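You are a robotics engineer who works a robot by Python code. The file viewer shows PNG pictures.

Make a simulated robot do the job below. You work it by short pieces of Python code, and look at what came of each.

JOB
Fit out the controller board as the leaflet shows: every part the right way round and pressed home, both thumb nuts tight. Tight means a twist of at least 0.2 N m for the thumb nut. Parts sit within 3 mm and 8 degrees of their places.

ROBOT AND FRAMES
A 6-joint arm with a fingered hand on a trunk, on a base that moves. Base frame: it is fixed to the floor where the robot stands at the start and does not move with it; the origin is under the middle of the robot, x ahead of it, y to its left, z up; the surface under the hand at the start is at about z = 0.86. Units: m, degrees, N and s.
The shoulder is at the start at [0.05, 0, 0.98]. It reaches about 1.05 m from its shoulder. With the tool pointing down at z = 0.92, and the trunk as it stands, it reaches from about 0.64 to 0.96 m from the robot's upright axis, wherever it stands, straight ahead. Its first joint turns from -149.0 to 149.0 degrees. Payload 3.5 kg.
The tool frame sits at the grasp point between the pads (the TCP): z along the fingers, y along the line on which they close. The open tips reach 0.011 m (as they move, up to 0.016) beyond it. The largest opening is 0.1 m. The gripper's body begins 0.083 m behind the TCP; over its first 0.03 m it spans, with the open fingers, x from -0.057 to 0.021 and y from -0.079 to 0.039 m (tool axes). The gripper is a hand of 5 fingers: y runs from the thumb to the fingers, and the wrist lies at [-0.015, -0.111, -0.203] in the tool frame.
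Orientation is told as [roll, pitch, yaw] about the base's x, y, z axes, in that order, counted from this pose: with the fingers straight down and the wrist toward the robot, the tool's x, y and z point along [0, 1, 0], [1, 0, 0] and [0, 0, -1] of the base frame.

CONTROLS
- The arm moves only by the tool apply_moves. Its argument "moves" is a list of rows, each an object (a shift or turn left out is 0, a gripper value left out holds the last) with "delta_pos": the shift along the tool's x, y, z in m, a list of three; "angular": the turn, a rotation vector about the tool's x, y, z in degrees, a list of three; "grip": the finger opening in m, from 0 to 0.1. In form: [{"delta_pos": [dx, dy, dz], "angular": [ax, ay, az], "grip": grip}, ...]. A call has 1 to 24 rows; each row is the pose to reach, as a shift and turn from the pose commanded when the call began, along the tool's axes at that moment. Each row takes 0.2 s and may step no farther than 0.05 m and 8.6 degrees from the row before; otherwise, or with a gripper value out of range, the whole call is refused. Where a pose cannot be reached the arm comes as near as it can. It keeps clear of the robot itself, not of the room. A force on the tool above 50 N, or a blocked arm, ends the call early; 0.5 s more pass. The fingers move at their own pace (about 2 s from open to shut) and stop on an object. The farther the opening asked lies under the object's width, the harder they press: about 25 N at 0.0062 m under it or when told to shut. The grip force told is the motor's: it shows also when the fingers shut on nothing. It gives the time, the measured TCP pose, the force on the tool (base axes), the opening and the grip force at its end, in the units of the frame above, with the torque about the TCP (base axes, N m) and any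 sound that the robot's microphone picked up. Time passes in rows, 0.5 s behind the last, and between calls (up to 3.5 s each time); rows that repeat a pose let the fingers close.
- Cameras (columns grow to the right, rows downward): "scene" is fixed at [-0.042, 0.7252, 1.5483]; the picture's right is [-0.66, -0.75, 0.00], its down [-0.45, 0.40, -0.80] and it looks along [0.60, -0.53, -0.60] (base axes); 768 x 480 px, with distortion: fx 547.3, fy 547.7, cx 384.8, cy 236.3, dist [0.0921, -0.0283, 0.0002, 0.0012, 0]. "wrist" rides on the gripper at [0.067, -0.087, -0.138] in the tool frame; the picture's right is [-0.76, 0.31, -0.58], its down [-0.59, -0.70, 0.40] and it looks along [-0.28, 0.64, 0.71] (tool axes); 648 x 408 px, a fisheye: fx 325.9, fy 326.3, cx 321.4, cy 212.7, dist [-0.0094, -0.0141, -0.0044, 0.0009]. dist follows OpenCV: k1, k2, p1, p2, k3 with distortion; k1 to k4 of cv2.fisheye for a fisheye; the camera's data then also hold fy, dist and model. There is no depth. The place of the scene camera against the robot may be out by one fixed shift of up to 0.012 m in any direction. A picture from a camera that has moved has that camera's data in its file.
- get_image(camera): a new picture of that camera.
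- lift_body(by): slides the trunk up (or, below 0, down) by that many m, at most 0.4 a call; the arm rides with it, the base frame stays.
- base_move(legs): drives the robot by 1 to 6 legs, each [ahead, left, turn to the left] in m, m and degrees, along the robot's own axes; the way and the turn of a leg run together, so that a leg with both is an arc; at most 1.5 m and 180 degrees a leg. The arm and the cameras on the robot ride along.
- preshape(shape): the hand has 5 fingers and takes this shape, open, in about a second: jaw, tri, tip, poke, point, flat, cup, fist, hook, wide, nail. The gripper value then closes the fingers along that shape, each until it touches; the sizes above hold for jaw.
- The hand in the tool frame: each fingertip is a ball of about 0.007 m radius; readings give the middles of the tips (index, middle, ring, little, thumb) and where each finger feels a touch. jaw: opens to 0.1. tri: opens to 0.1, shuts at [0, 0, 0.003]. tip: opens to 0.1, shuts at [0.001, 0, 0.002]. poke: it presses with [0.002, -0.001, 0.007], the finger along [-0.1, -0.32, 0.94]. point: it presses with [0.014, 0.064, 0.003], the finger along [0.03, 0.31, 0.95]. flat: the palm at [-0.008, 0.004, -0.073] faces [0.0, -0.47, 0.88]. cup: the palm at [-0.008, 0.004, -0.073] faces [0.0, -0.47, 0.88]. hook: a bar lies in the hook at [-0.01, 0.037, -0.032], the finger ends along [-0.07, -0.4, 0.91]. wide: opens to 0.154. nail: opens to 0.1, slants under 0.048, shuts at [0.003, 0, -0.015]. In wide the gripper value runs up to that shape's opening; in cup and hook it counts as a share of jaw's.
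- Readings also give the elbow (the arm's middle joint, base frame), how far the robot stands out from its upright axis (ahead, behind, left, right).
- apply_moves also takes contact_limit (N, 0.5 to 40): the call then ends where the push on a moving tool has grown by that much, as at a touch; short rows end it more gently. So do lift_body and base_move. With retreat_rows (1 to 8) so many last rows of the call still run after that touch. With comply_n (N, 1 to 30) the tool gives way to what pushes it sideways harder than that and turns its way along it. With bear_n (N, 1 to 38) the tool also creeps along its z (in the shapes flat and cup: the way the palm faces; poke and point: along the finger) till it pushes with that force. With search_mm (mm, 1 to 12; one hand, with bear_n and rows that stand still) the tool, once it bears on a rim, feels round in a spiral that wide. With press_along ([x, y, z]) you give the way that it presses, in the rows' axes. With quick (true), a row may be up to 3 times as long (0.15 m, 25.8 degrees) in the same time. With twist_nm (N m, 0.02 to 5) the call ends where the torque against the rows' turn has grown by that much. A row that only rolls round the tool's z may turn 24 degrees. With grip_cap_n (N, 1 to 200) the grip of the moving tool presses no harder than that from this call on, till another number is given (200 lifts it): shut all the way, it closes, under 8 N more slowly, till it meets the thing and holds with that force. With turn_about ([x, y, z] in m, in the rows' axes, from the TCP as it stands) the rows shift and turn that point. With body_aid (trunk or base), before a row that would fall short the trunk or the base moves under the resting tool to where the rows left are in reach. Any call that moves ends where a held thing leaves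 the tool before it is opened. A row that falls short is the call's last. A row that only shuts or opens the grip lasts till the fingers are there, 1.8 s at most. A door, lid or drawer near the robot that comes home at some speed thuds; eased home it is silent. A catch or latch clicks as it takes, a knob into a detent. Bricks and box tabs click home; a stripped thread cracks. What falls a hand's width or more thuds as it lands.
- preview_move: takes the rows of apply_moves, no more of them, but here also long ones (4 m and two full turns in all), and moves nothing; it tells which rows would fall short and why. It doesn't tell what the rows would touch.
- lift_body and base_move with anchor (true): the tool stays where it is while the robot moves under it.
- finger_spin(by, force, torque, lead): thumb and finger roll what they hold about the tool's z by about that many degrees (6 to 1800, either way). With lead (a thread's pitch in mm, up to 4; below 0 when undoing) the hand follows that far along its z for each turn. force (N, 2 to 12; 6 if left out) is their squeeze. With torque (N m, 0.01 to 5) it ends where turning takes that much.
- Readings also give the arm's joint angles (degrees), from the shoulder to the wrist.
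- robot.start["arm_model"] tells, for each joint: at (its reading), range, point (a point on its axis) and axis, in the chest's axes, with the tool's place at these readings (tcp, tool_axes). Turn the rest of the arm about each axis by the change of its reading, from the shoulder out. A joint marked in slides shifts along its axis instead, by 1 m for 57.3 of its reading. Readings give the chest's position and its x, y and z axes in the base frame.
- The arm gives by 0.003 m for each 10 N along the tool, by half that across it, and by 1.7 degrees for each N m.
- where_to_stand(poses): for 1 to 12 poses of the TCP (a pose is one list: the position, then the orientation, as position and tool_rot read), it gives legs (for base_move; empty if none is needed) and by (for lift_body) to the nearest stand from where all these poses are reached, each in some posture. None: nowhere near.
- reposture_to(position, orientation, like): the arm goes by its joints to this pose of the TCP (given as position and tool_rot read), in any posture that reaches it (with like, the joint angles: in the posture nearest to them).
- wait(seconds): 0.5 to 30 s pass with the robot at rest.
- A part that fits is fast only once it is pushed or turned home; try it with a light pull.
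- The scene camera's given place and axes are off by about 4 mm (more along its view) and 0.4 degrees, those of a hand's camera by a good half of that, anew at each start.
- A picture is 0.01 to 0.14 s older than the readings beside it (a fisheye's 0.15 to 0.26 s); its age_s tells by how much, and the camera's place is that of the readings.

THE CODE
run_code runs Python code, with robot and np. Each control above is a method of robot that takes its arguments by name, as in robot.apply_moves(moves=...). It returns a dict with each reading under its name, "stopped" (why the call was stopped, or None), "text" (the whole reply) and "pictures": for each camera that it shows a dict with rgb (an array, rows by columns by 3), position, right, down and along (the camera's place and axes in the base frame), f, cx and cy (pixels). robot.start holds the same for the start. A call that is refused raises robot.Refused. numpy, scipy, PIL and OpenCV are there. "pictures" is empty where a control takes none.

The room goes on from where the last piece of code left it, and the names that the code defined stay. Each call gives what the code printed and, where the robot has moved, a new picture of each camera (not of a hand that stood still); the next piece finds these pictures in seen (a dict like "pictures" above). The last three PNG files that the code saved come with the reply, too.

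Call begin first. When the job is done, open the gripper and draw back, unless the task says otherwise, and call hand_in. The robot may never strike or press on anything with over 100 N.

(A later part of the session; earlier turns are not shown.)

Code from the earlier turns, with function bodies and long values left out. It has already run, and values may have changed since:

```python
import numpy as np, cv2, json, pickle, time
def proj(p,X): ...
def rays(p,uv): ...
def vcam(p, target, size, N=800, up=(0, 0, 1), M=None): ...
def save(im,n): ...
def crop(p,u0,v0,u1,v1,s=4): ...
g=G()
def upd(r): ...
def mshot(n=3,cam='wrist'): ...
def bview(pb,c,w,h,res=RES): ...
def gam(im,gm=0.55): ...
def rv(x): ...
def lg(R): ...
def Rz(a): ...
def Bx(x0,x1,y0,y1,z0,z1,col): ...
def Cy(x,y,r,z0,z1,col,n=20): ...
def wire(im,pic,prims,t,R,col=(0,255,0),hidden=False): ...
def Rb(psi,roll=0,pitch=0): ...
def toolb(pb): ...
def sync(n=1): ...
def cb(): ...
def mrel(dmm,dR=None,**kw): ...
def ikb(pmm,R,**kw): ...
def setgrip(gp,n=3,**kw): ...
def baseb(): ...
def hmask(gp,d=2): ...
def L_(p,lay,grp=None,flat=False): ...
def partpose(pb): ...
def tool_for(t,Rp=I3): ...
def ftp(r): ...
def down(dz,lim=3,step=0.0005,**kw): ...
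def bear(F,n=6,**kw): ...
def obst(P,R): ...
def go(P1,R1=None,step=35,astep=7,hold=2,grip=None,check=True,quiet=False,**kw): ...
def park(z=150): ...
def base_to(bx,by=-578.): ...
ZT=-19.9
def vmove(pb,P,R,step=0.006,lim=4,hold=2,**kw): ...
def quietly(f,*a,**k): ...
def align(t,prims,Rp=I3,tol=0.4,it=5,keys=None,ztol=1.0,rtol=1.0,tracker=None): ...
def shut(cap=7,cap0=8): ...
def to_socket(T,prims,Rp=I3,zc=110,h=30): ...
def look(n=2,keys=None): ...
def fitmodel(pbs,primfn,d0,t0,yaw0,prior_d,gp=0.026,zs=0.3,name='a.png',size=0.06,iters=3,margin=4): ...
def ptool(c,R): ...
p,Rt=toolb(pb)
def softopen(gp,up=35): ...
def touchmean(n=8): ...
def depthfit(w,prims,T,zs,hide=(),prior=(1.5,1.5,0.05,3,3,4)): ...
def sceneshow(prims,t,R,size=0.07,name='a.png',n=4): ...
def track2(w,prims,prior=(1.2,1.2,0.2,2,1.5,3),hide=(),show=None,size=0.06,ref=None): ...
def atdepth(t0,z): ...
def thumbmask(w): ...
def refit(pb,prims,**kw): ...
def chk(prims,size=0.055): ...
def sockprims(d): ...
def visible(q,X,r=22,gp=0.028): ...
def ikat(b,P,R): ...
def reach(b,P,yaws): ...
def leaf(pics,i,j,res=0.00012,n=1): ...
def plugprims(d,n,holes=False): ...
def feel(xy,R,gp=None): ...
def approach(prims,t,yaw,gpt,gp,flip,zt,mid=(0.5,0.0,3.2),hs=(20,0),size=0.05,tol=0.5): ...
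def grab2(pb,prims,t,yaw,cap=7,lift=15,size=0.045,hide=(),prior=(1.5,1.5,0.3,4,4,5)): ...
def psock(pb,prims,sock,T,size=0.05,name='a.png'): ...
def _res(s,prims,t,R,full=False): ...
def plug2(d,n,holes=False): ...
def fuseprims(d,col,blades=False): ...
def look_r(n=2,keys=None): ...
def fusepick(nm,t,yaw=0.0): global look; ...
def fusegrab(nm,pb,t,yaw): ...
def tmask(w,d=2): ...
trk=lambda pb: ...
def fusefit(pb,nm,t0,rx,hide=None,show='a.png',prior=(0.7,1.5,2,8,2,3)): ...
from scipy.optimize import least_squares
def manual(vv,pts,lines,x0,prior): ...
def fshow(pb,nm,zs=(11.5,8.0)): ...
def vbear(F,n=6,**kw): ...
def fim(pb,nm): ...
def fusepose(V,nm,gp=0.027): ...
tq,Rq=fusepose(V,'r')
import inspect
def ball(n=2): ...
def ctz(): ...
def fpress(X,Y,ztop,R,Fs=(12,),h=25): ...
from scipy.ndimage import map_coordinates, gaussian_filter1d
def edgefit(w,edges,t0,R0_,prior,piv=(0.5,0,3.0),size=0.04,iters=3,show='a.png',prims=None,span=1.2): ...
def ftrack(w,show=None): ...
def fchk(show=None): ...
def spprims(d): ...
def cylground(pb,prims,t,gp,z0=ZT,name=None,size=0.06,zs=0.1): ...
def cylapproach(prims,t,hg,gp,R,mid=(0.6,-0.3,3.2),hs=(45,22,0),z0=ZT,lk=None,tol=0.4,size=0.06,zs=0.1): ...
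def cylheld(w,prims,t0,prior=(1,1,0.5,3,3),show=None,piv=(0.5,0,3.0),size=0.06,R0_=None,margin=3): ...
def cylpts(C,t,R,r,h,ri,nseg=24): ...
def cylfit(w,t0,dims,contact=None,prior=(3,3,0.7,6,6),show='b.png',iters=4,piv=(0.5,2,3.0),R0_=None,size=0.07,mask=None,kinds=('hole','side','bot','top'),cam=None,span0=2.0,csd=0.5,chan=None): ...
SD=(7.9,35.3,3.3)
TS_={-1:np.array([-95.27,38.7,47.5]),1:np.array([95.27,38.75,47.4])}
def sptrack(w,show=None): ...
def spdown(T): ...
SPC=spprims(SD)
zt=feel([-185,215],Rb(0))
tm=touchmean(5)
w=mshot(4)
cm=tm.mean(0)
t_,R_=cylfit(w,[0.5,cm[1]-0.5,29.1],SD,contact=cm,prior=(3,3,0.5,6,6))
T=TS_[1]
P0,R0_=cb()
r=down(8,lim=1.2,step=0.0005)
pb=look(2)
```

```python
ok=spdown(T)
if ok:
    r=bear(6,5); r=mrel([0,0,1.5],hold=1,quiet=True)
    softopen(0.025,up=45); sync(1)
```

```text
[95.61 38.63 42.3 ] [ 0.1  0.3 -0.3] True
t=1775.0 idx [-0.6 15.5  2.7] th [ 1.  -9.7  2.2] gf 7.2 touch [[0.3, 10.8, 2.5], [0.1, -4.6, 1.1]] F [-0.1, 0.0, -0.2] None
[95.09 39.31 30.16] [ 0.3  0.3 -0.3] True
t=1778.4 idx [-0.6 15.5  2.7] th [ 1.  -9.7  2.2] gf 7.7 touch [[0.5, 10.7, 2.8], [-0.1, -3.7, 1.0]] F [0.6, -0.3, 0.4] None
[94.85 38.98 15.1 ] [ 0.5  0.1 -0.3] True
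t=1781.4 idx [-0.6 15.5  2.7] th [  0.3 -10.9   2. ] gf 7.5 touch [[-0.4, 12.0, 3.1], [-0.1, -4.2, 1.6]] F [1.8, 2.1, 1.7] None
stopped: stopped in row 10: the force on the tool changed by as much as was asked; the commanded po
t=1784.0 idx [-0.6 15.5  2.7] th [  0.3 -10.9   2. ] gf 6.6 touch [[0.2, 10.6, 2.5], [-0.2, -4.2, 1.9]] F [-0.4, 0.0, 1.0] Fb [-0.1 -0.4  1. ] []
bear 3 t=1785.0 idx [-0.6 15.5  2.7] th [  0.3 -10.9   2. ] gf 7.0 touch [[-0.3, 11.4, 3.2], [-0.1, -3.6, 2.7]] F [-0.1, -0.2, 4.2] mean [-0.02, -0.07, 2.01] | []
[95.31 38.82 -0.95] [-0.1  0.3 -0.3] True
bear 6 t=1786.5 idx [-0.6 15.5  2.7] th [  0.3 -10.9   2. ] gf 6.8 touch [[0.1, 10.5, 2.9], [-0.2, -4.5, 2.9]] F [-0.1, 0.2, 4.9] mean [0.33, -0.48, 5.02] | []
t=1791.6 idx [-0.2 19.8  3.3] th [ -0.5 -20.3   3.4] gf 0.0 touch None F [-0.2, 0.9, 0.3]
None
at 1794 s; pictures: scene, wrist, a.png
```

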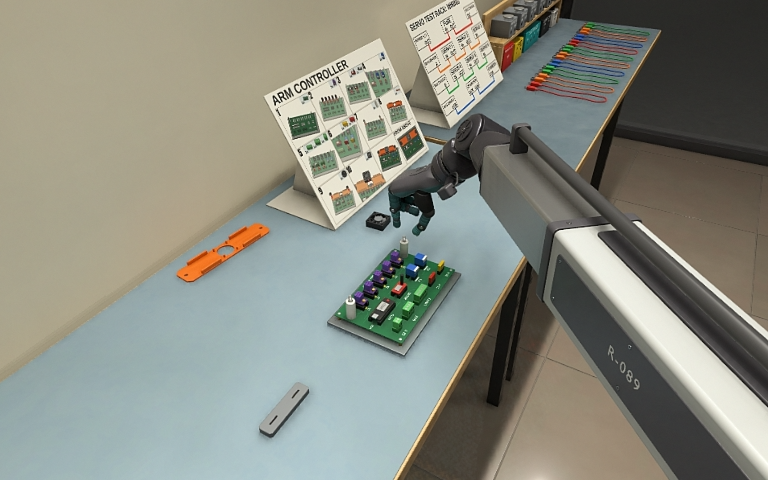

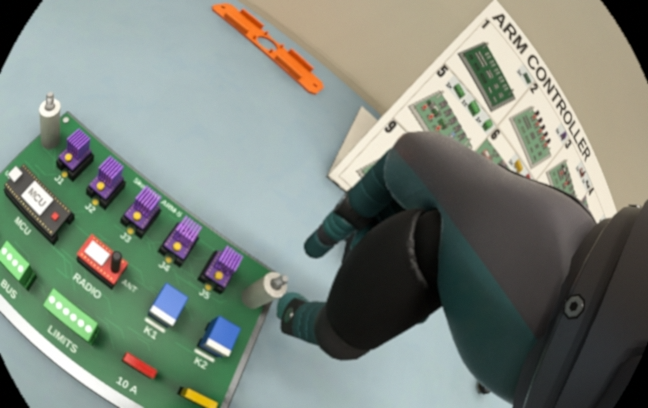

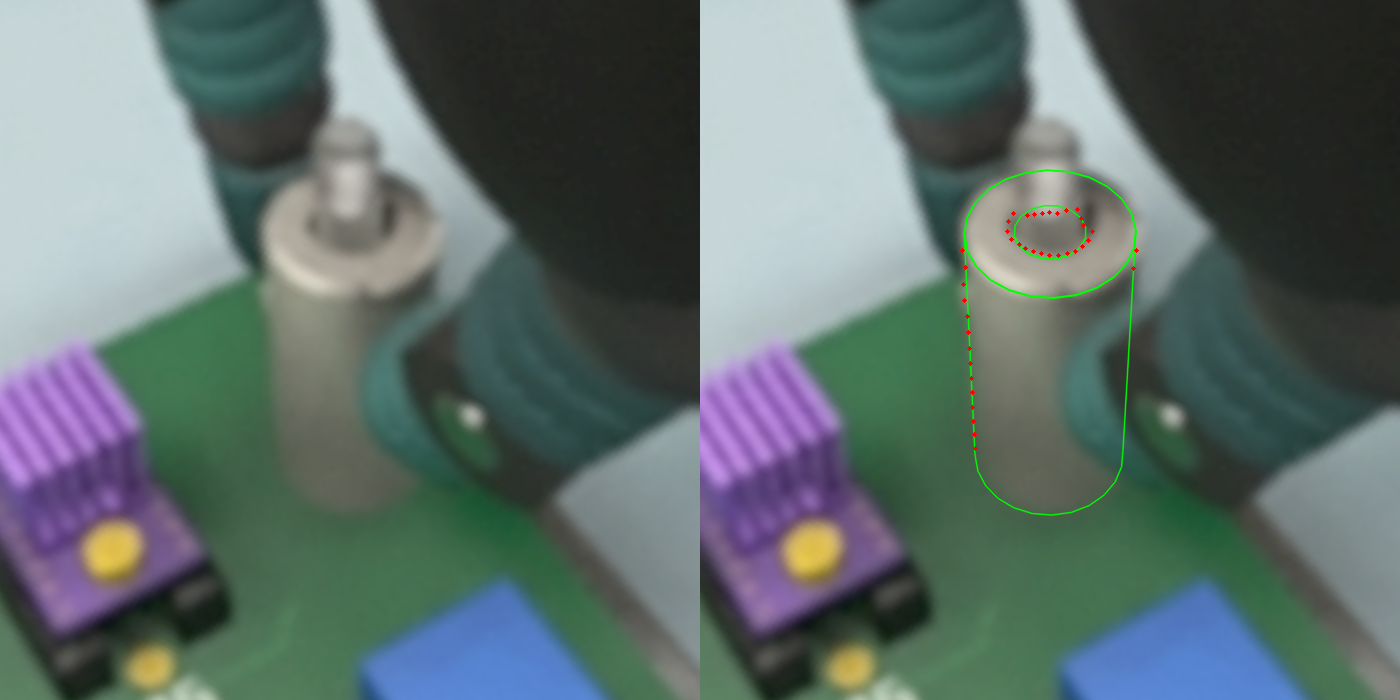

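```python
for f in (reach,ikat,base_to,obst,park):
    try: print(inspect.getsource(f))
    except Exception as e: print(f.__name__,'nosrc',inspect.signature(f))
print(baseb())
```

```text
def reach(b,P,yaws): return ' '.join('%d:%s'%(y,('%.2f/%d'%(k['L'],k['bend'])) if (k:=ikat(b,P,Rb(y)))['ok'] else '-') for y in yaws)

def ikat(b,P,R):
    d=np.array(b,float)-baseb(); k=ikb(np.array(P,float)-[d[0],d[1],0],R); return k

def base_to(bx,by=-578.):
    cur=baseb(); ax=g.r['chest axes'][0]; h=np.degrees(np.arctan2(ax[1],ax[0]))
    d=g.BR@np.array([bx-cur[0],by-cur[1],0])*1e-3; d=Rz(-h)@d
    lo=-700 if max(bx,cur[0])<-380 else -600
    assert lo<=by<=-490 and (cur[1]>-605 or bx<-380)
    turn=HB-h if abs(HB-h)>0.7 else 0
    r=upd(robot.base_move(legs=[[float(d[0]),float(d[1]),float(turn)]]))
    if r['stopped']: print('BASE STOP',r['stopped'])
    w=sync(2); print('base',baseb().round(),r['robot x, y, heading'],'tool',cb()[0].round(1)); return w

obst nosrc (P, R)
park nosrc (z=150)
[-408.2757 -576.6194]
at 1794 s; pictures: none, as the robot has not moved
```

```python
for b in [(-400,-578),(-300,-578),(-250,-578),(-200,-578),(-100,-578),(0,-578),(-60,-520),(-250,-520)]:
    print(b,'pick',reach(b,[-56,360,-8],(-60,-30,-7,30,60)),'| place',reach(b,[0,38.7,48],(-30,0,30,180)),'| hi',reach(b,[0,38.7,90],(0,)))
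s=mshot(4,'scene'); save(crop(s,165,205,295,300,8),'a.png')
```

```text
(-400, -578) pick -60:- -30:- -7:- 30:- 60:- | place -30:0.59/47 0:0.62/58 30:0.67/76 180:- | hi 0:0.62/61
(-300, -578) pick -60:- -30:- -7:- 30:- 60:- | place -30:0.53/46 0:0.56/54 30:0.61/71 180:- | hi 0:0.55/58
(-250, -578) pick -60:- -30:- -7:- 30:- 60:- | place -30:0.51/45 0:0.53/52 30:0.58/69 180:- | hi 0:0.53/56
(-200, -578) pick -60:- -30:0.80/47 -7:0.80/44 30:- 60:- | place -30:0.49/46 0:0.51/50 30:0.55/66 180:- | hi 0:0.50/54
(-100, -578) pick -60:- -30:0.79/50 -7:0.79/44 30:- 60:- | place -30:- 0:- 30:0.51/60 180:- | hi 0:-
(0, -578) pick -60:- -30:0.80/53 -7:0.79/45 30:- 60:- | place -30:- 0:- 30:0.49/54 180:- | hi 0:-
(-60, -520) pick -60:0.78/68 -30:0.74/51 -7:0.73/43 30:0.76/52 60:0.80/69 | place -30:- 0:- 30:- 180:- | hi 0:-
(-250, -520) pick -60:0.78/60 -30:0.75/46 -7:0.75/44 30:0.80/59 60:- | place -30:- 0:- 30:0.53/70 180:- | hi 0:-
at 1794 s; pictures: a.png
```

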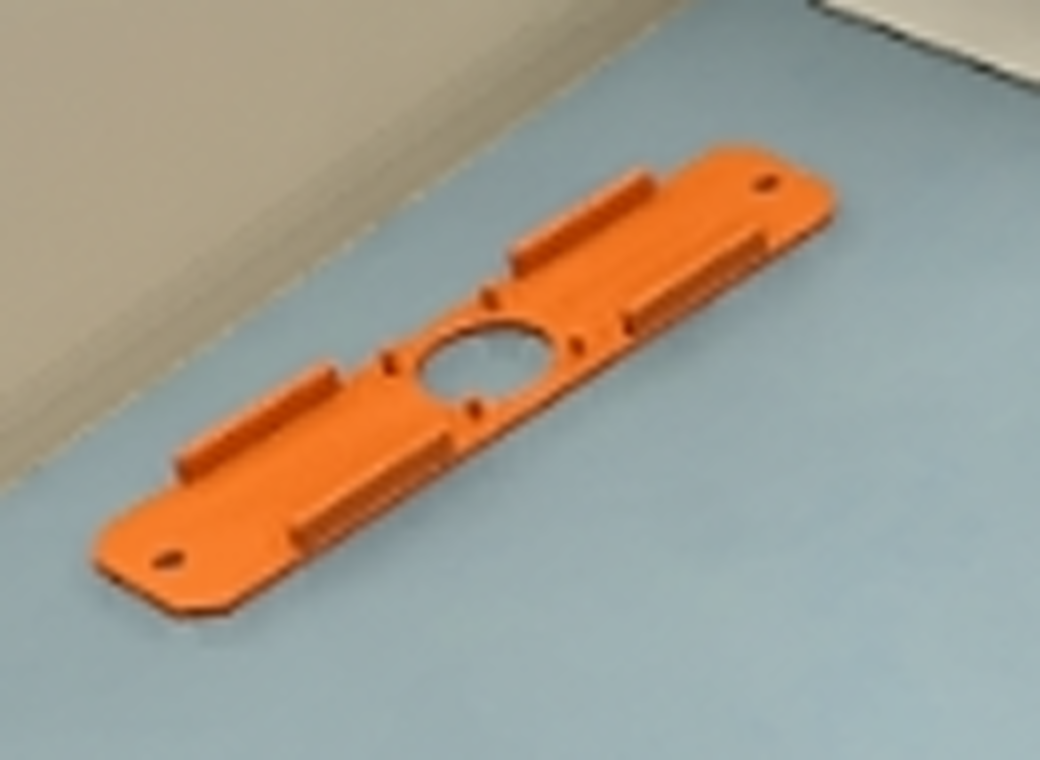

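```python
b=(-280,-540); print('pick',reach(b,[-56,360,-8],(-30,-7,30)),'| place',reach(b,[0,38.7,48],(-10,0,10)),reach(b,[-40,38.7,90],(-10,0,10)),reach(b,[40,38.7,90],(-10,0,10)))
go([0,30,130],Rb(0),quiet=True,hold=0)
w=base_to(*b)
go([-20,200,120],Rb(0),quiet=True,hold=0)
BV=[]
for P,yaw,pitch in [([40,330,80],0,0),([10,350,50],-20,0),([-60,350,50],-10,0),([-30,300,30],0,0)]:
    try:
        print(ikb(np.array(P,float),Rb(yaw)),obst(np.array(P,float),Rb(yaw))); go(P,Rb(yaw),quiet=True); BV.append(look_r(4))
    except RuntimeError as e: print(P,e)
save(np.vstack([gam(bview(q,[-0.056,0.36,-0.0175],0.26,0.09,0.0002),0.8) for q in BV]),'a.png')
```

```text
pick -30:0.78/46 -7:0.78/44 30:- | place -10:0.50/49 0:0.52/53 10:0.53/59 -10:- 0:0.49/56 10:0.50/61 -10:0.52/55 0:0.54/59 10:0.55/65
base [-279. -539.] [-0.1116, 0.3215, 18.9] tool [127.1  63.8 130.8]
{'yaw': -25.2, 'el': -2.4, 'L': 0.784, 'bend': 54.8, 'ok': True} -100.05
[40, 330, 80] obstacle -100
{'yaw': -19.9, 'el': -4.6, 'L': 0.779, 'bend': 48.4, 'ok': True} 19.806885520888557
{'yaw': -16.4, 'el': -4.7, 'L': 0.761, 'bend': 48.6, 'ok': True} 21.592056085383263
{'yaw': -21.2, 'el': -6.5, 'L': 0.732, 'bend': 49.7, 'ok': True} 75.0
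at 1803 s; pictures: scene, wrist, a.png
```

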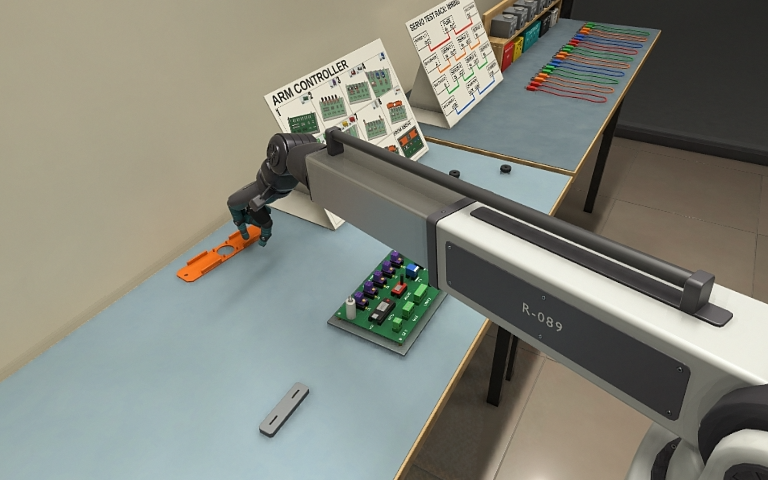

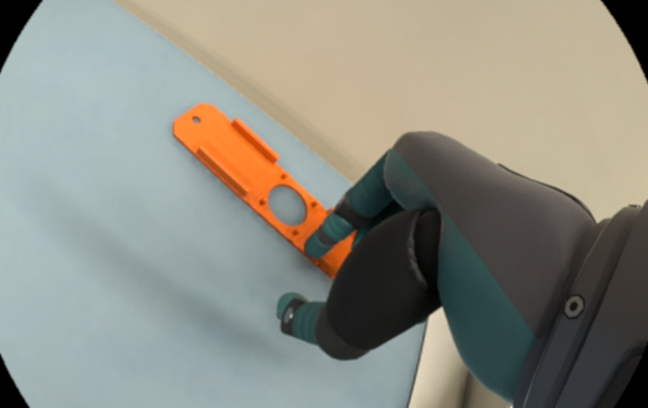

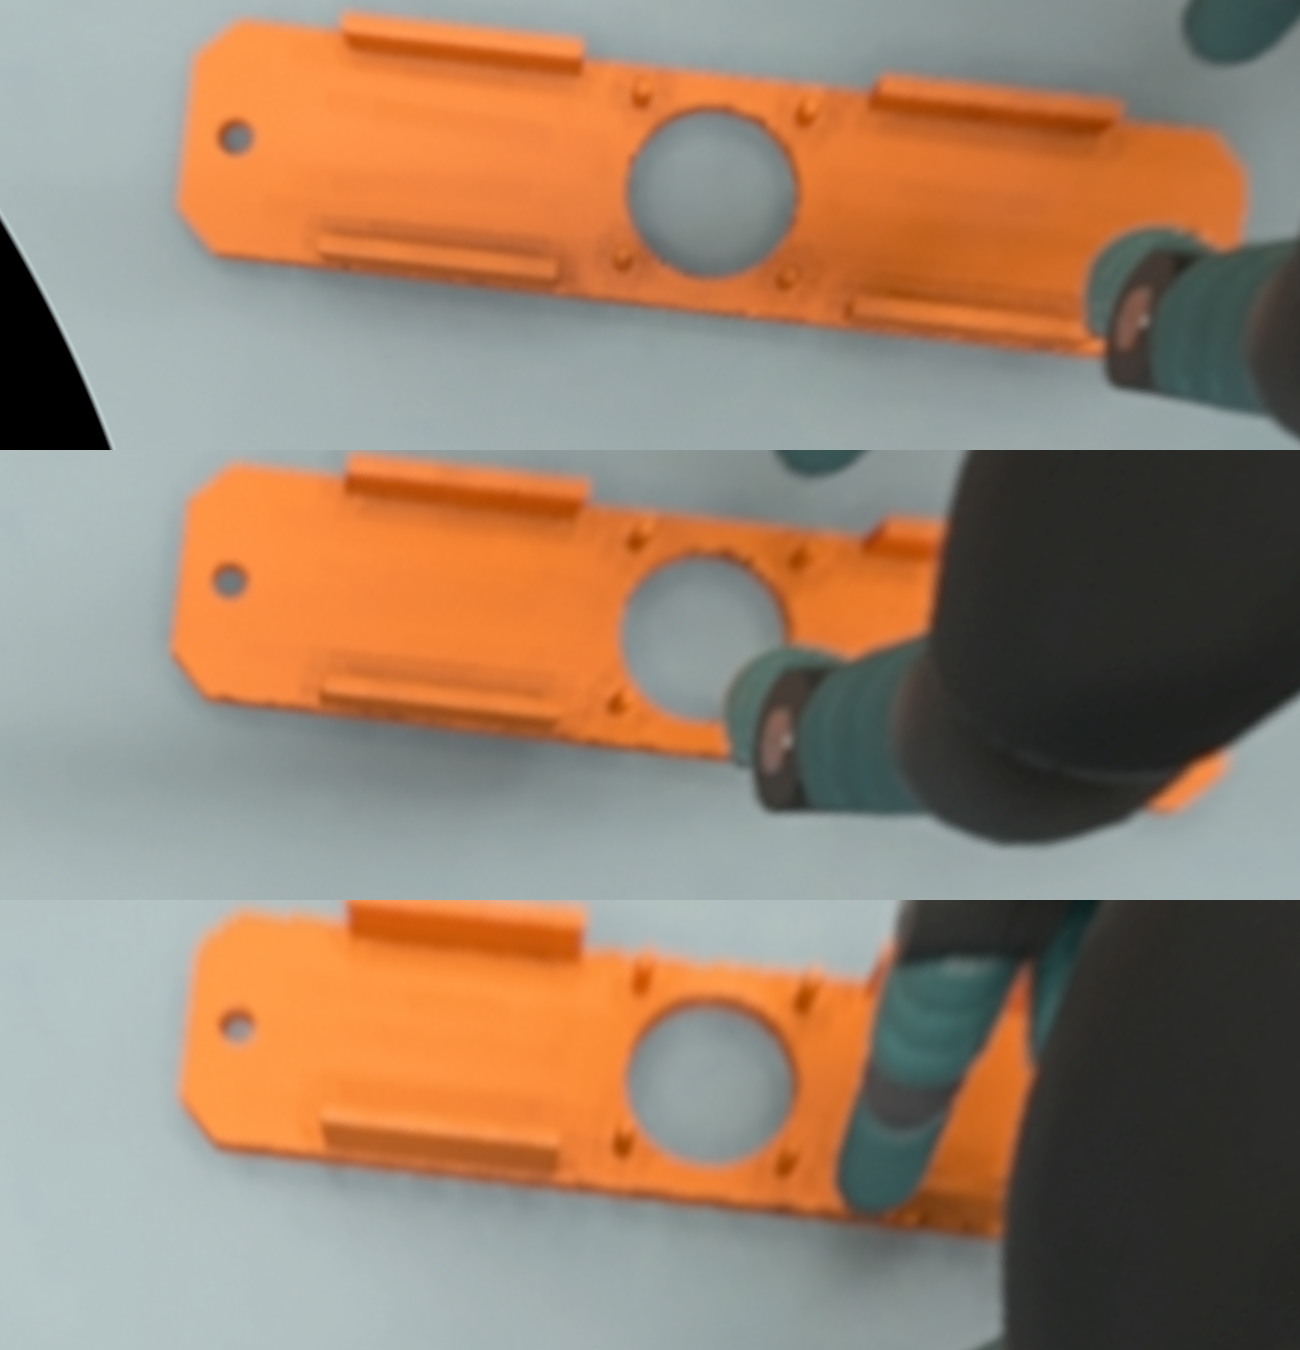

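```python
def Poly(pts,z0,z1,col):
    p=Bx(0,1,0,1,z0,z1,col); p['poly']=np.array(pts,float)*1e-3; return p
def brprims(d):
    L,W,th,ch,r0,r1,rt,rh,rc,hx,hr,px,pr_,ph,ri=d; O=(250,140,60); P=[]
    P.append(L_(Poly([(-L+ch,-W),(L-ch,-W),(L,-W+ch),(L,W-ch),(L-ch,W),(-L+ch,W),(-L,W-ch),(-L,-W+ch)],0,th,O),0,'plate'))
    P.append(L_(Cy(0,0,rc,th,th+0.02,(150,165,160),32),1,'big',True))
    for s in (-1,1): P.append(L_(Cy(s*hx,0,hr,th,th+0.02,(120,110,100),14),1,'hole',True))
    for sy in (1,-1):
        for s in (-1,1):
            a,b=sorted((s*r0,s*r1)); c,e=sorted((sy*(W-ri-rt),sy*(W-ri))); P.append(L_(Bx(a,b,c,e,th,rh,O),2,'rib%d%d'%(s,sy)))
            P.append(L_(Cy(s*px,sy*px,pr_,th,ph,(220,100,30),8),2,'peg'))
    return P
d0=[106,24,3,8,28,76,3.5,10,17,95.3,3.4,16.5,1.5,8,0.0]
BR0=brprims(d0); t0=np.array([-43.6,366.6,-20.8]); ims=[]
for q in BV:
    v=vcam(q,(t0+Rz(-6.5)@[-45,0,5])*1e-3,0.14,1300,M=700); ims.append(wire(gam(v['rgb'],0.9),v,BR0,t0*1e-3,Rz(-6.5)))
save(np.vstack(ims[::2]),'a.png')
```

```text
at 1803 s; pictures: a.png
```

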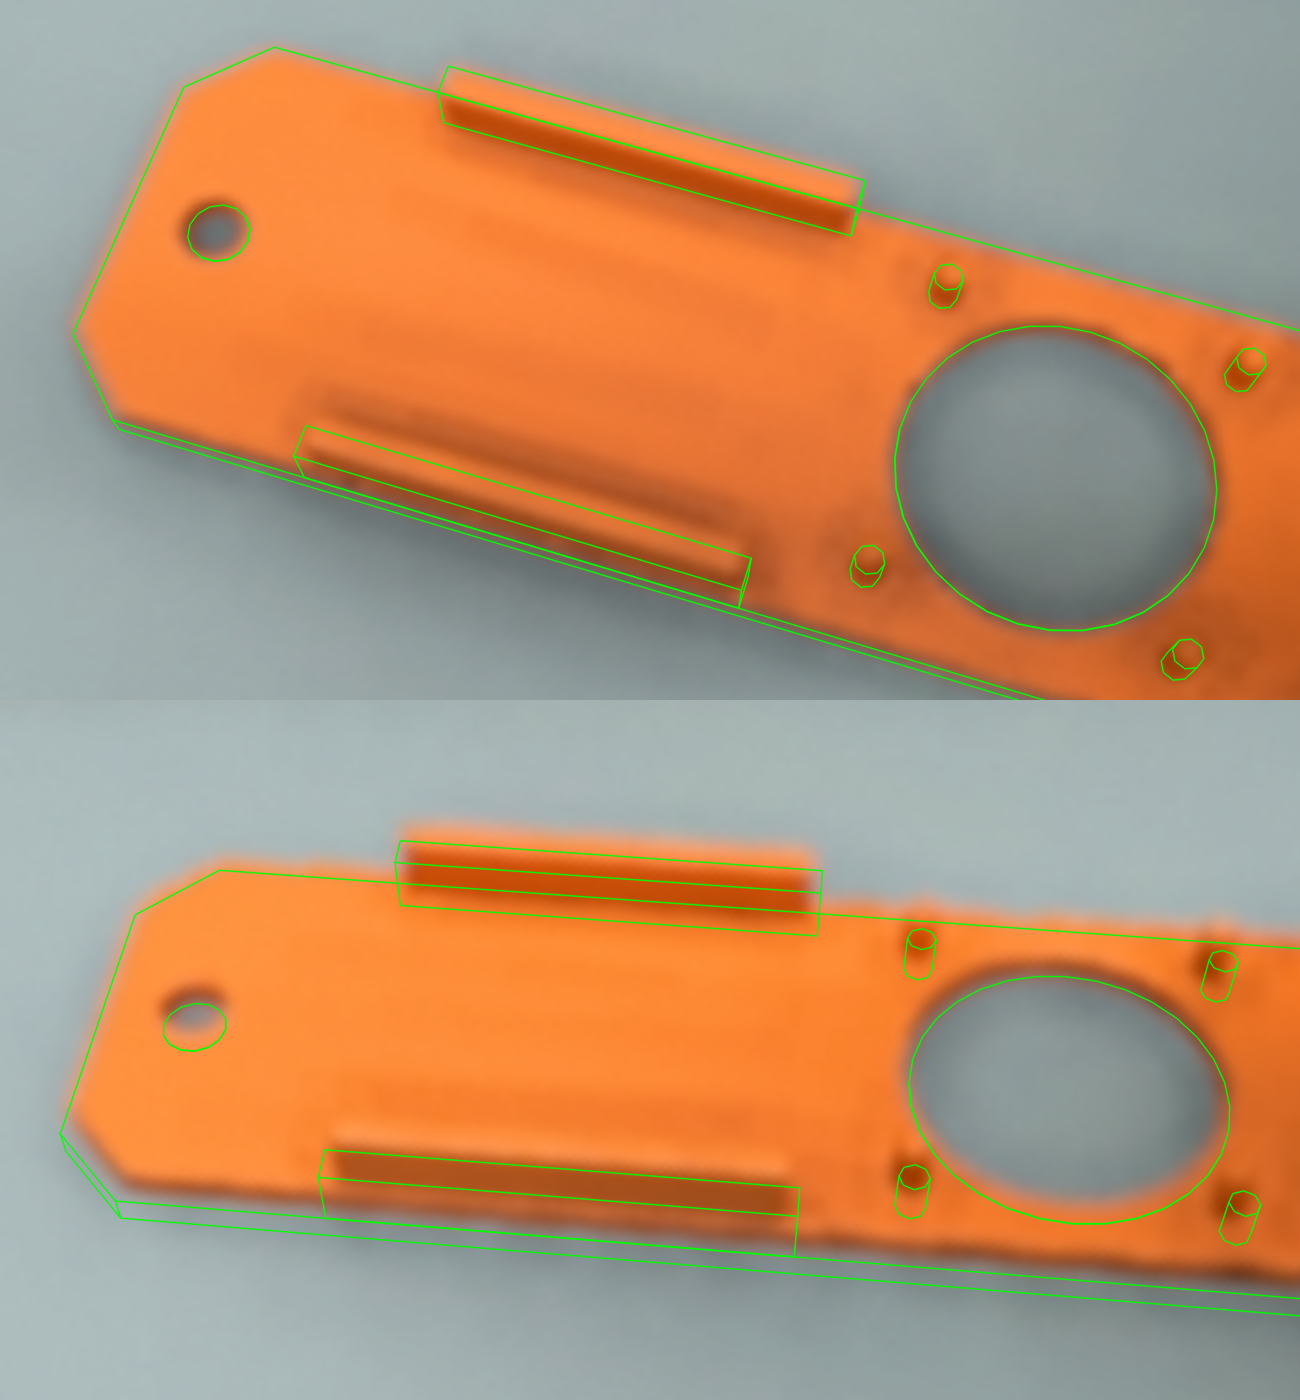

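```python
go([-30,250,30],Rb(0),quiet=True,hold=0); go([-10,230,5],Rb(-10),quiet=True); BV.append(look_r(4))
go([-10,230,60],Rb(-10),quiet=True)
import time as _time; tt=_time.time(); g.flex=True
xb=fitmodel(BV,brprims,d0,[-43.6,367.5,-20.8],-6.5,[1,0.7,0.7,1,1,1,0.7,1.5,0.7,0.05,0.5,0.5,0.3,1.5,0.01],gp=0.025,zs=0.1,size=0.24,iters=3,margin=3)
print(_time.time()-tt); BRG=brprims(xb[4:])
q=BV[-1]; v=vcam(q,(xb[:3]+Rz(xb[3])@[-45,0,5])*1e-3,0.14,1300,M=500); save(gam(v['rgb'],0.9),'b.png')
```

```text
Traceback (most recent call last):
  File "code258", line 4, in <module>
    xb=fitmodel(BV,brprims,d0,[-43.6,367.5,-20.8],-6.5,[1,0.7,0.7,1,1,1,0.7,1.5,0.7,0.05,0.5,0.5,0.3,1.5,0.01],gp=0.025,zs=0.1,size=0.24,iters=3,margin=3)
  File "code74", line 10, in fitmodel
    o,_,_=fit([v],lambda o:(pr,t+o*1e-3,R),np.zeros(3),prior=[2,2,0.4],rounds=1)
          ~~~^^^^^^^^^^^^^^^^^^^^^^^^^^^^^^^^^^^^^^^^^^^^^^^^^^^^^^^^^^^^^^^^^^^
  File "code179", line 9, in _res
    C=(s.C-t)@R; D=s.D@R; M,cols,T=layers(prims,C,D,s.sig)
                                   ~~~~~~^^^^^^^^^^^^^^^^^
IndexError: list assignment index out of range
at 1806 s; pictures: scene, wrist
```

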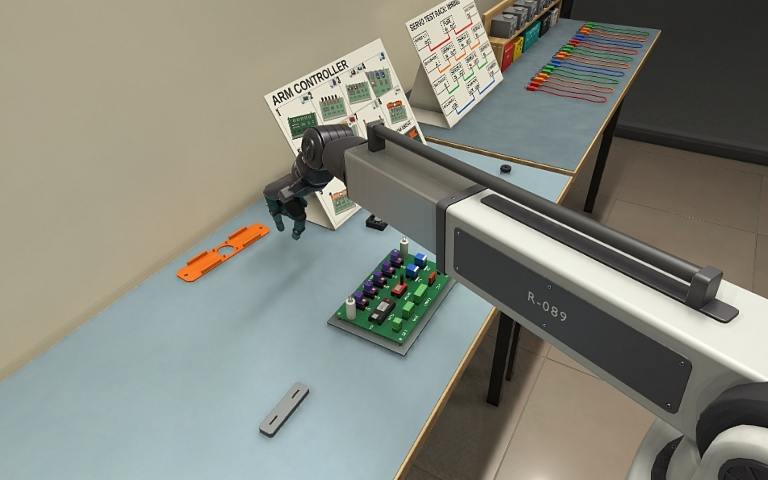

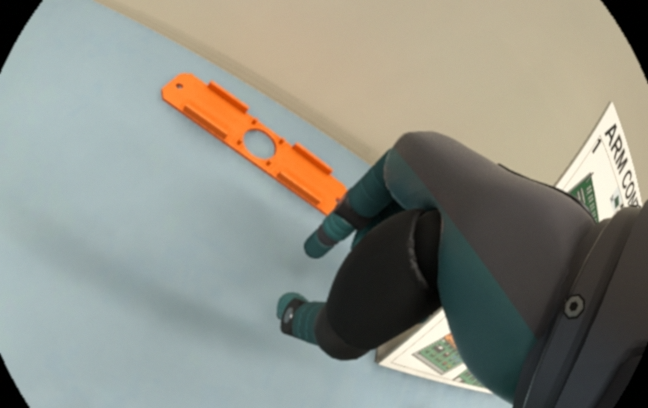

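```python
def brpts(Cl,d,inner=True):
    """edge points in the part frame (mm) for a camera at Cl (part frame): X, outward normal (3D), kind"""
    L,W,th,ch,r0,r1,rt,rh,rc,hx,hr,px,pr_,ph,ri=d; out=[]
    V=np.array([(-L+ch,-W),(L-ch,-W),(L,-W+ch),(L,W-ch),(L-ch,W),(-L+ch,W),(-L,W-ch),(-L,-W+ch)])
    for i,n_ in enumerate((60,3,8,3,60,3,8,3)):
        A,B=V[i],V[(i+1)%8]; u=(B-A)/np.linalg.norm(B-A); nn=np.array([u[1],-u[0]])
        for f in (np.arange(n_)+1)/(n_+1):
            p=A+(B-A)*f; front=(Cl[:2]-p)@nn>0
            if front: out.append(((*p,0),(*u,0),'sil',(i,f)))
            else:
                if i in (0,4):
                    x0=(-96+192*f)*(1 if i==0 else -1); sh=(Cl[0]-x0)/(Cl[2]-3)*7
                    if 28+2.5<abs(x0)<76-2.5: out.append(((p[0],np.sign(p[1])*(W-ri),rh),(*u,0),'sil',(i,f,'r'))); continue
                    if 28-3<abs(x0)<76+3 or 28-3<abs(x0+sh)<76+3 or (abs(abs(x0+sh*0.7)-16.5)<3 and abs(Cl[1])>0.6*Cl[2]): continue
                out.append(((*p,th),(*u,0),'sil',(i,f)))
    for cx,r,n_,k in ((0,rc,32,'big'),(-hx,hr,12,'hole'),(hx,hr,12,'hole')):
        for a in np.arange(n_)*2*np.pi/n_:
            u=np.array([np.cos(a),np.sin(a)]); p=np.array([cx,0])+u*r; far=(Cl[:2]-p)@u<0
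            out.append(((*p,th if (k=='hole' or not far) else 0),(-u[1],u[0],0),k,(np.sign(cx),a)))
    if inner:
        for sy in (-1,1):
            for s in (-1,1):
                for f in (np.arange(8)+1)/9:
                    x=s*(r0+(r1-r0)*f); yo=sy*(W-ri); yi=sy*(W-ri-rt)
                    if (Cl[1]-yo)*sy>30: out.append(((x,yo,rh),(1,0,0),'in',(sy,s,f,0)))
                    if (Cl[1]-yi)*sy<-30: out+= [((x,yi,rh),(1,0,0),'in',(sy,s,f,1)),((x,yi,th),(1,0,0),'in',(sy,s,f,2))]
                if Cl[1]*sy<-60:
                    for xe in (r0,r1): out.append(((s*xe,sy*(W-ri-rt),(rh+th)/2),(0,0,1),'end',(sy,s,xe==r0)))
    return out
def brobs(q,t,R,d,span=1.5,mask=None,inner=True,xr=(-200,200)):
    C=q['position']*1e3; Cl=R.T@(C-t); P=brpts(Cl,d,inner); im=q['rgb'].astype(float); obs=[]; H,Wd=im.shape[:2]
    O=im[...,0]-im[...,2]; Lm=im[...,1]*0.6+im[...,0]*0.4
    X=np.array([p[0] for p in P],float)@R.T+t; Tg=np.array([p[1] for p in P],float)@R.T
    U=proj(q,X*1e-3); U2=proj(q,(X+Tg*0.5)*1e-3); ppm=326/np.linalg.norm(X-C,axis=1)
    for j,p in enumerate(P):
        if not xr[0]<p[0][0]<xr[1]: continue
        c=U[j]; u=U2[j]-c; u/=np.linalg.norm(u); n=np.array([-u[1],u[0]]); k=p[2]
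        if not(8<c[0]<Wd-8 and 8<c[1]<H-8): continue
        sp=max(span*ppm[j],2.2) if k in('sil','big') else max(min(span,1.5)*ppm[j],1.8); s=np.arange(-sp,sp+.01,0.2)
        co=lambda s,o=0:[c[1]+n[1]*s+u[1]*o,c[0]+n[0]*s+u[0]*o]
        if mask is not None and map_coordinates(mask.astype(float),co(s),order=1).max()>0: continue
        F=O if k in('sil','big') else Lm
        se=np.arange(-sp-1,sp+1.01,0.2); pr=np.mean([map_coordinates(F,co(se,o),order=3,prefilter=False) for o in ((-1.5,0,1.5) if k in('sil','in') else (0,))],0)
        po=map_coordinates(O,co(se),order=1); pg=map_coordinates(im[...,1],co(se),order=1)
        if k in('sil','big') and (po.max()<70 or po.min()>45): continue
        if k in('in','end') and po.min()<70: continue
        if k=='hole' and po.max()<70: continue
        gr=abs(np.gradient(pr))[5:-5]; s=se[5:-5]; m=gr>0.6*gr.max()
        if gr.max()<(1.5 if k in('sil','big') else 0.7) or gr.argmax() in (0,len(gr)-1): continue
        obs.append((j,c+n*((gr*s*m).sum()/(gr*m).sum()),n,k,ppm[j]))
    return Cl,obs
SG=dict(sil=0.5,big=0.5,hole=0.7,end=0.7,**{'in':0.5})
def brres(q,t,R,d,Cl,obs,inner=True):
    P=brpts(Cl,d,inner); X=np.array([P[o[0]][0] for o in obs],float)@R.T+t; U=proj(q,X*1e-3)
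    return np.array([(o[1]-U[i])@o[2]/SG[o[3]] for i,o in enumerate(obs)])
def brshow(q,t,R,d,obs,c=(-45,0,5),size=0.14,N=1300,M=600,up=(0,0,1)):
    v=vcam(q,(t+R@np.array(c))*1e-3,size,N,M=M,up=up); im=wire(gam(v['rgb'],0.9),v,brprims(d),t*1e-3,R)
    P=brpts(R.T@(q['position']*1e3-t),d)
    if obs:
        for o in obs:
            ry=ray(q,o[1]); uv=proj(v,(q['position']+np.ravel(ry)*0.2)[None])[0]; cv2.circle(im,(int(uv[0]),int(uv[1])),2,(0,0,255),-1)
    return im
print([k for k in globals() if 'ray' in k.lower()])
```

```text
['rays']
at 1806 s; pictures: none, as the robot has not moved
```

```python
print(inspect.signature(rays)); ray=lambda q,uv: rays(q,np.array(uv,float)[None])
def brjoint(Q,d,t,yaw,iters=5):
    nq=len(Q); x=np.r_[d,np.tile(np.r_[t,yaw],nq)].astype(float); x0=x.copy(); nd=len(d)
    pr=np.r_[[1,1,1,1,1.5,1.5,1,2,1,0.02,0.7,0.01,0.01,0.01,0.3],np.tile([5,5,1.0,1],nq)]
    for it in range(iters):
        OB=[brobs(q,x[nd+4*i:nd+4*i+3],Rz(x[nd+4*i+3]),x[:nd],span=(5,3,1.5,1.2,1.2)[it],mask=hmask(0.025,3)) for i,q in enumerate(Q)]
        def res(x): return np.concatenate([brres(q,x[nd+4*i:nd+4*i+3],Rz(x[nd+4*i+3]),x[:nd] if it>1 else x0[:nd],*OB[i]) for i,q in enumerate(Q)]+[(x-x0)/pr])
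        s=least_squares(res,x,loss='soft_l1'); x=s.x
    sd=np.sqrt(np.diag(np.linalg.inv(s.jac.T@s.jac)))
    print('dims',x[:nd].round(2),'\nsd',sd[:nd].round(2),'\n',x[nd:].reshape(nq,4).round(2),[len(o[1]) for o in OB],np.sqrt(np.mean(s.fun**2)))
    return x[:nd],x[nd:].reshape(nq,4),OB
BD,BP,OB=brjoint(BV,d0,[-43.6,368,-20.3],-6.5)
save(np.vstack([brshow(BV[i],BP[i,:3],Rz(BP[i,3]),BD,OB[i][1],M=520) for i in (0,2,3)]),'a.png')
```

```text
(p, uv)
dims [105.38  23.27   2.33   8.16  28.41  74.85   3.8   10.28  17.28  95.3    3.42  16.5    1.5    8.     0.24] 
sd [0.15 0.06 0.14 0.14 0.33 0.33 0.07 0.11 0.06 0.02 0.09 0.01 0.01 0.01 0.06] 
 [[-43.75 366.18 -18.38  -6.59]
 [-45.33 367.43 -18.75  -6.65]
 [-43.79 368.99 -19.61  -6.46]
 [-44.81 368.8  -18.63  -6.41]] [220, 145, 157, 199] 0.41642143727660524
at 1806 s; pictures: a.png
```

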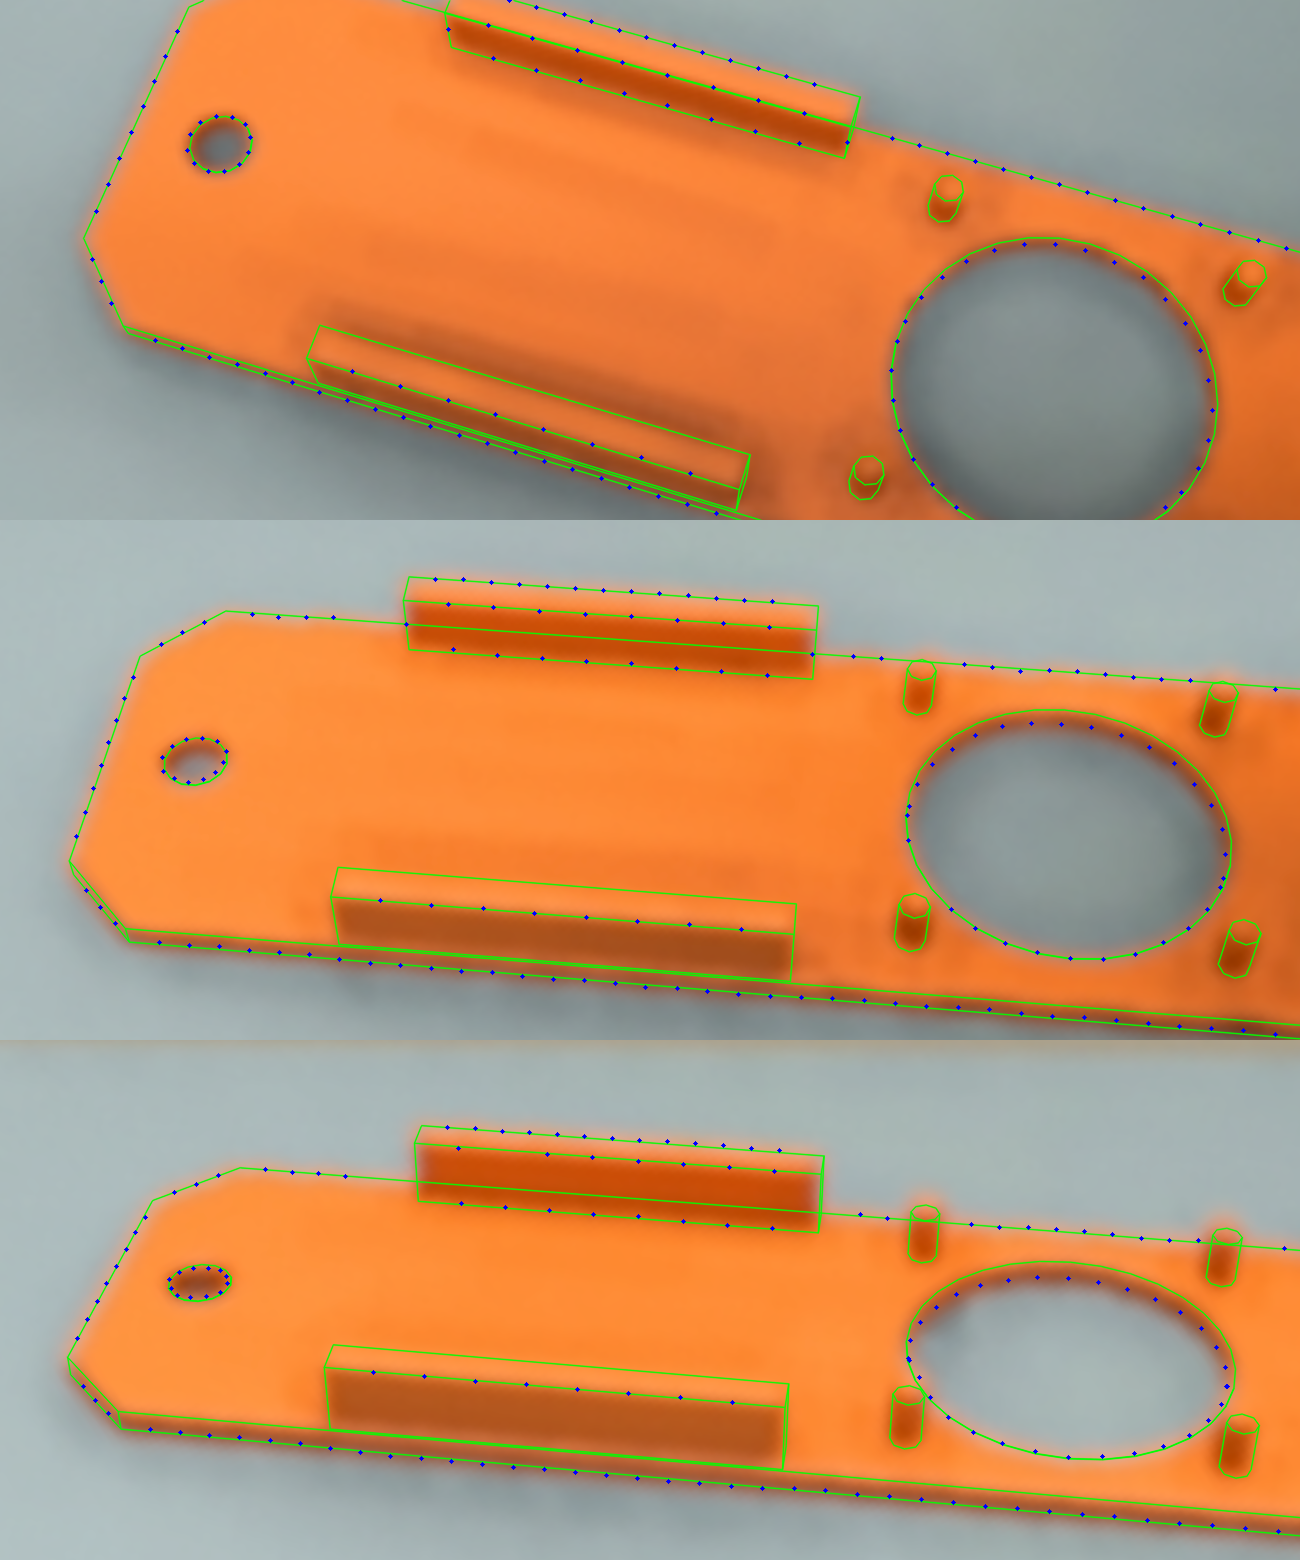

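```python
go([-60,220,50],Rb(-6.5),quiet=True)
for sh in ('jaw','tri'):
    r=upd(robot.preshape(shape=sh))
    for gp in (0.058,0.046):
        r=setgrip(gp,5); print(sh,gp,(np.array(r['fingertips'])*1e3).round(1).tolist())
r=setgrip(0.046,3)
```

```text
jaw 0.058 [[5.8, 35.7, 3.6], [-10.8, 36.0, 4.0], [-26.8, 36.3, 0.4], [-43.2, 36.9, -14.6], [-0.4, -36.1, 3.9]]
jaw 0.046 [[6.2, 29.1, 3.9], [-11.0, 29.5, 4.1], [-26.8, 31.0, 0.0], [-41.8, 30.8, -11.9], [0.1, -30.8, 2.8]]
tri 0.058 [[8.5, 36.0, 4.0], [-8.8, 35.4, 4.4], [-24.0, -15.3, -40.8], [-32.8, -15.5, -49.2], [0.2, -37.3, 2.8]]
tri 0.046 [[9.7, 29.8, 3.9], [-9.3, 28.9, 3.9], [-24.2, -16.7, -39.5], [-32.8, -15.5, -49.2], [0.4, -31.0, 3.6]]
at 1819 s; pictures: scene, wrist
```

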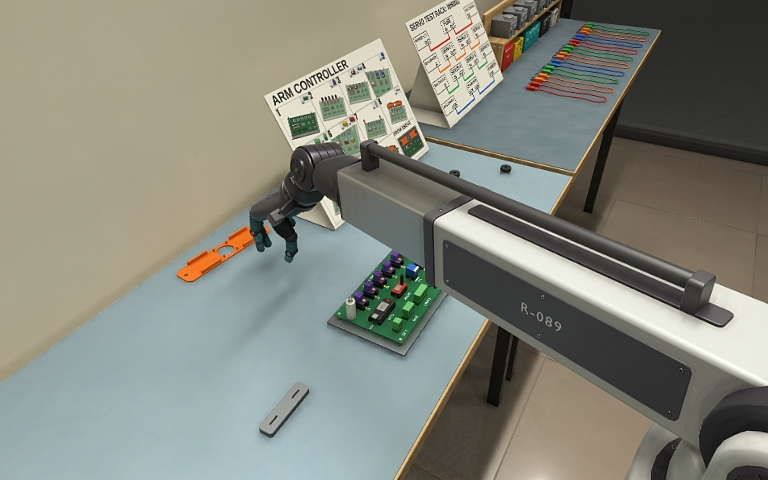

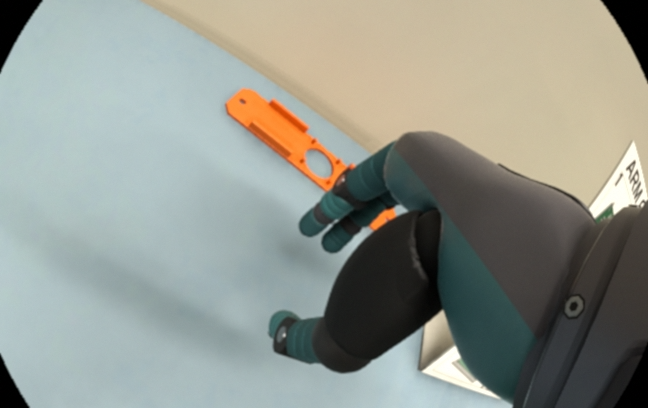

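```python
R=Rb(-6.5); go([-60,220,ZT+18],R,quiet=True,step=10)
r=down(9,lim=1.5,step=0.0005); r=bear(2,5); print(r['touch'],(np.array(r['fingertips'])*1e3).round(1).tolist()); print(cb()[0])
r=bear(4,5); print(r['touch'],(np.array(r['fingertips'])*1e3).round(1).tolist()); print(cb()[0])
mrel([0,0,40],step=0.01,quiet=True,hold=0); sync(1); r=setgrip(0.058,4)
```

```text
stopped: stopped in row 11: the force on the tool changed by as much as was asked; the commanded po
t=1823.0 idx [ 9.7 29.8  3.9] th [  0.4 -31.    3.6] gf 0.0 touch [None, [3.4, -33.2, 12.3]] F [-0.7, 0.5, 1.7] Fb [-0.7 -0.5  1.7] []
bear 2 t=1824.2 idx [ 9.7 29.8  3.9] th [  0.4 -31.    3.6] gf 0.1 touch [None, [4.0, -34.1, 12.4]] F [0.3, 0.7, 1.5] mean [-0.52, 0.55, 2.19] | []
[None, None, None, None, [0.004, -0.0341, 0.0124]] [[9.7, 29.8, 3.9], [-9.3, 28.9, 3.9], [-24.2, -16.7, -39.5], [-32.8, -15.5, -49.2], [0.4, -31.0, 3.6]]
[-59.063  220.9232  -7.5246]
bear 4 t=1825.6 idx [ 9.7 29.8  3.9] th [ -0.8 -31.5   2.5] gf 0.1 touch [None, [2.6, -33.3, 12.0]] F [-0.7, 1.1, 5.8] mean [-0.14, -0.02, 3.33] | []
[None, None, None, None, [0.0026, -0.0333, 0.012]] [[9.7, 29.8, 3.9], [-8.2, 29.4, 2.9], [-24.2, -16.7, -39.5], [-32.8, -15.5, -49.2], [-0.8, -31.5, 2.5]]
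[-58.9823 221.106   -8.0554]
at 1828 s; pictures: scene, wrist
```

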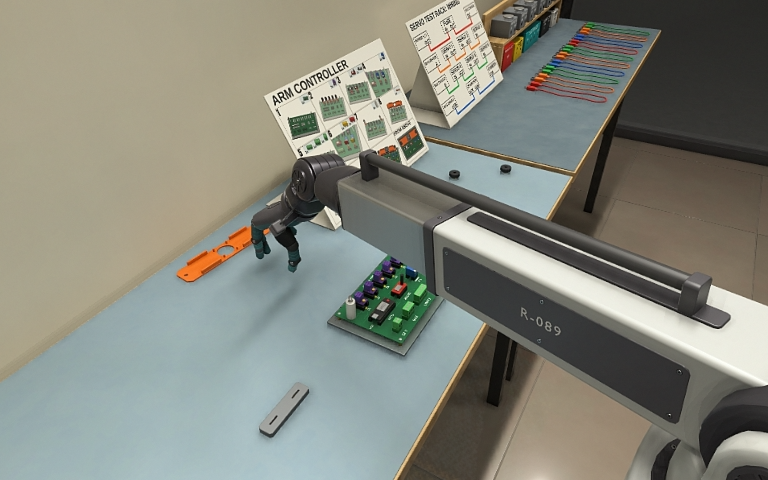

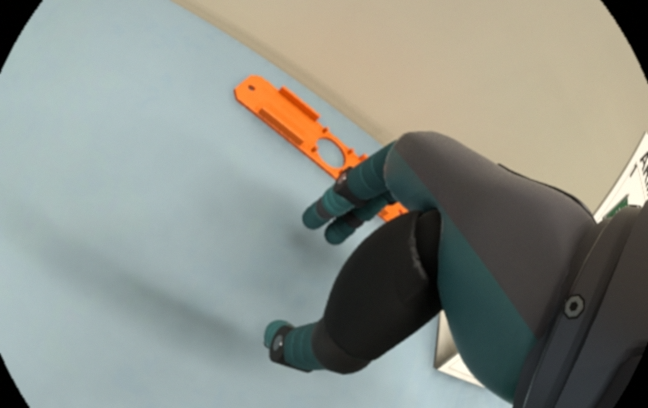

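```python
def brfit(q,t,R,prior=(4,4,2,0.3,0.3,1.5),spans=(4,2,1.3),piv=None,mask=None,d=None,quiet=False,xr=(-200,200)):
    d=BD if d is None else d; t0=np.array(t,float); R0_=R; piv=t0 if piv is None else np.array(piv,float); x=np.zeros(6)
    def fn(x): Rr=rv(x[3:]); return piv+Rr@(t0-piv)+x[:3],Rr@R0_
    for sp in spans:
        Cl,obs=brobs(q,*fn(x),d,span=sp,mask=mask,xr=xr)
        s=least_squares(lambda x:np.r_[brres(q,*fn(x),d,Cl,obs),x/np.array(prior)],x,loss='soft_l1'); x=s.x
    t,R=fn(x); sd=np.sqrt(np.diag(np.linalg.inv(s.jac.T@s.jac)))
    if not quiet: print('bridge',t.round(2),'dx',x.round(2),'sd',sd.round(2),'n',len(obs),'rms %.2f'%np.sqrt(np.mean(s.fun[:-6]**2)))
    return t,R,obs
def handcol(w):
    im=w['rgb'].astype(int); r_,g_,b_=im[...,0],im[...,1],im[...,2]
    m=((im.max(2)<62)|((g_-r_>14)&(g_<125)&(b_>g_-14)&(b_<g_+12))); m[:,:262]=False; m[:135]=False
    return cv2.dilate(m.astype(np.uint8),np.ones((3,3),np.uint8))>0
GXB=43.0
def brgrasp(t,yaw): 
    R=Rb(yaw); return np.array(t)+Rz(yaw)@[GXB,0,12.6]-R@[0,-0.3,0],R
t=np.array([-44.5,368,-19.3]); yaw=-6.5
P,R=brgrasp(t,yaw); print(P,ikb(P,R),obst(P,R),obst(P+[0,0,40],R))
go(P+[0,0,40],R,quiet=True)
pb=look_r(3); t,Rq,obs=brfit(pb,t,Rz(yaw),mask=handcol(pb)); yaw=lg(Rq)[2]; print(yaw)
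P,R=brgrasp(t,yaw); r=vmove(pb,P+[0,0,16],R,lim=2); print(r['stopped'])
pb=look_r(3); t,Rq,obs=brfit(pb,t,Rz(yaw),mask=handcol(pb)); yaw=lg(Rq)[2]; print(yaw)
p,Rt=toolb(pb); print('in tool',(Rt.T@(t-p*1e3)).round(2))
save(brshow(pb,t,Rq,BD,obs,c=(-20,0,5),size=0.2,M=800),'a.png')
```

```text
[ -1.7424 363.4303  -6.7   ] {'yaw': -20.6, 'el': -8.5, 'L': 0.801, 'bend': 46.0, 'ok': True} 9.17419672105791 9.17419672105791
Traceback (most recent call last):
  File "code263", line 19, in <module>
    go(P+[0,0,40],R,quiet=True)
    ~~^^^^^^^^^^^^^^^^^^^^^^^^^
RuntimeError: obstacle 9
at 1828 s; pictures: none, as the robot has not moved
```

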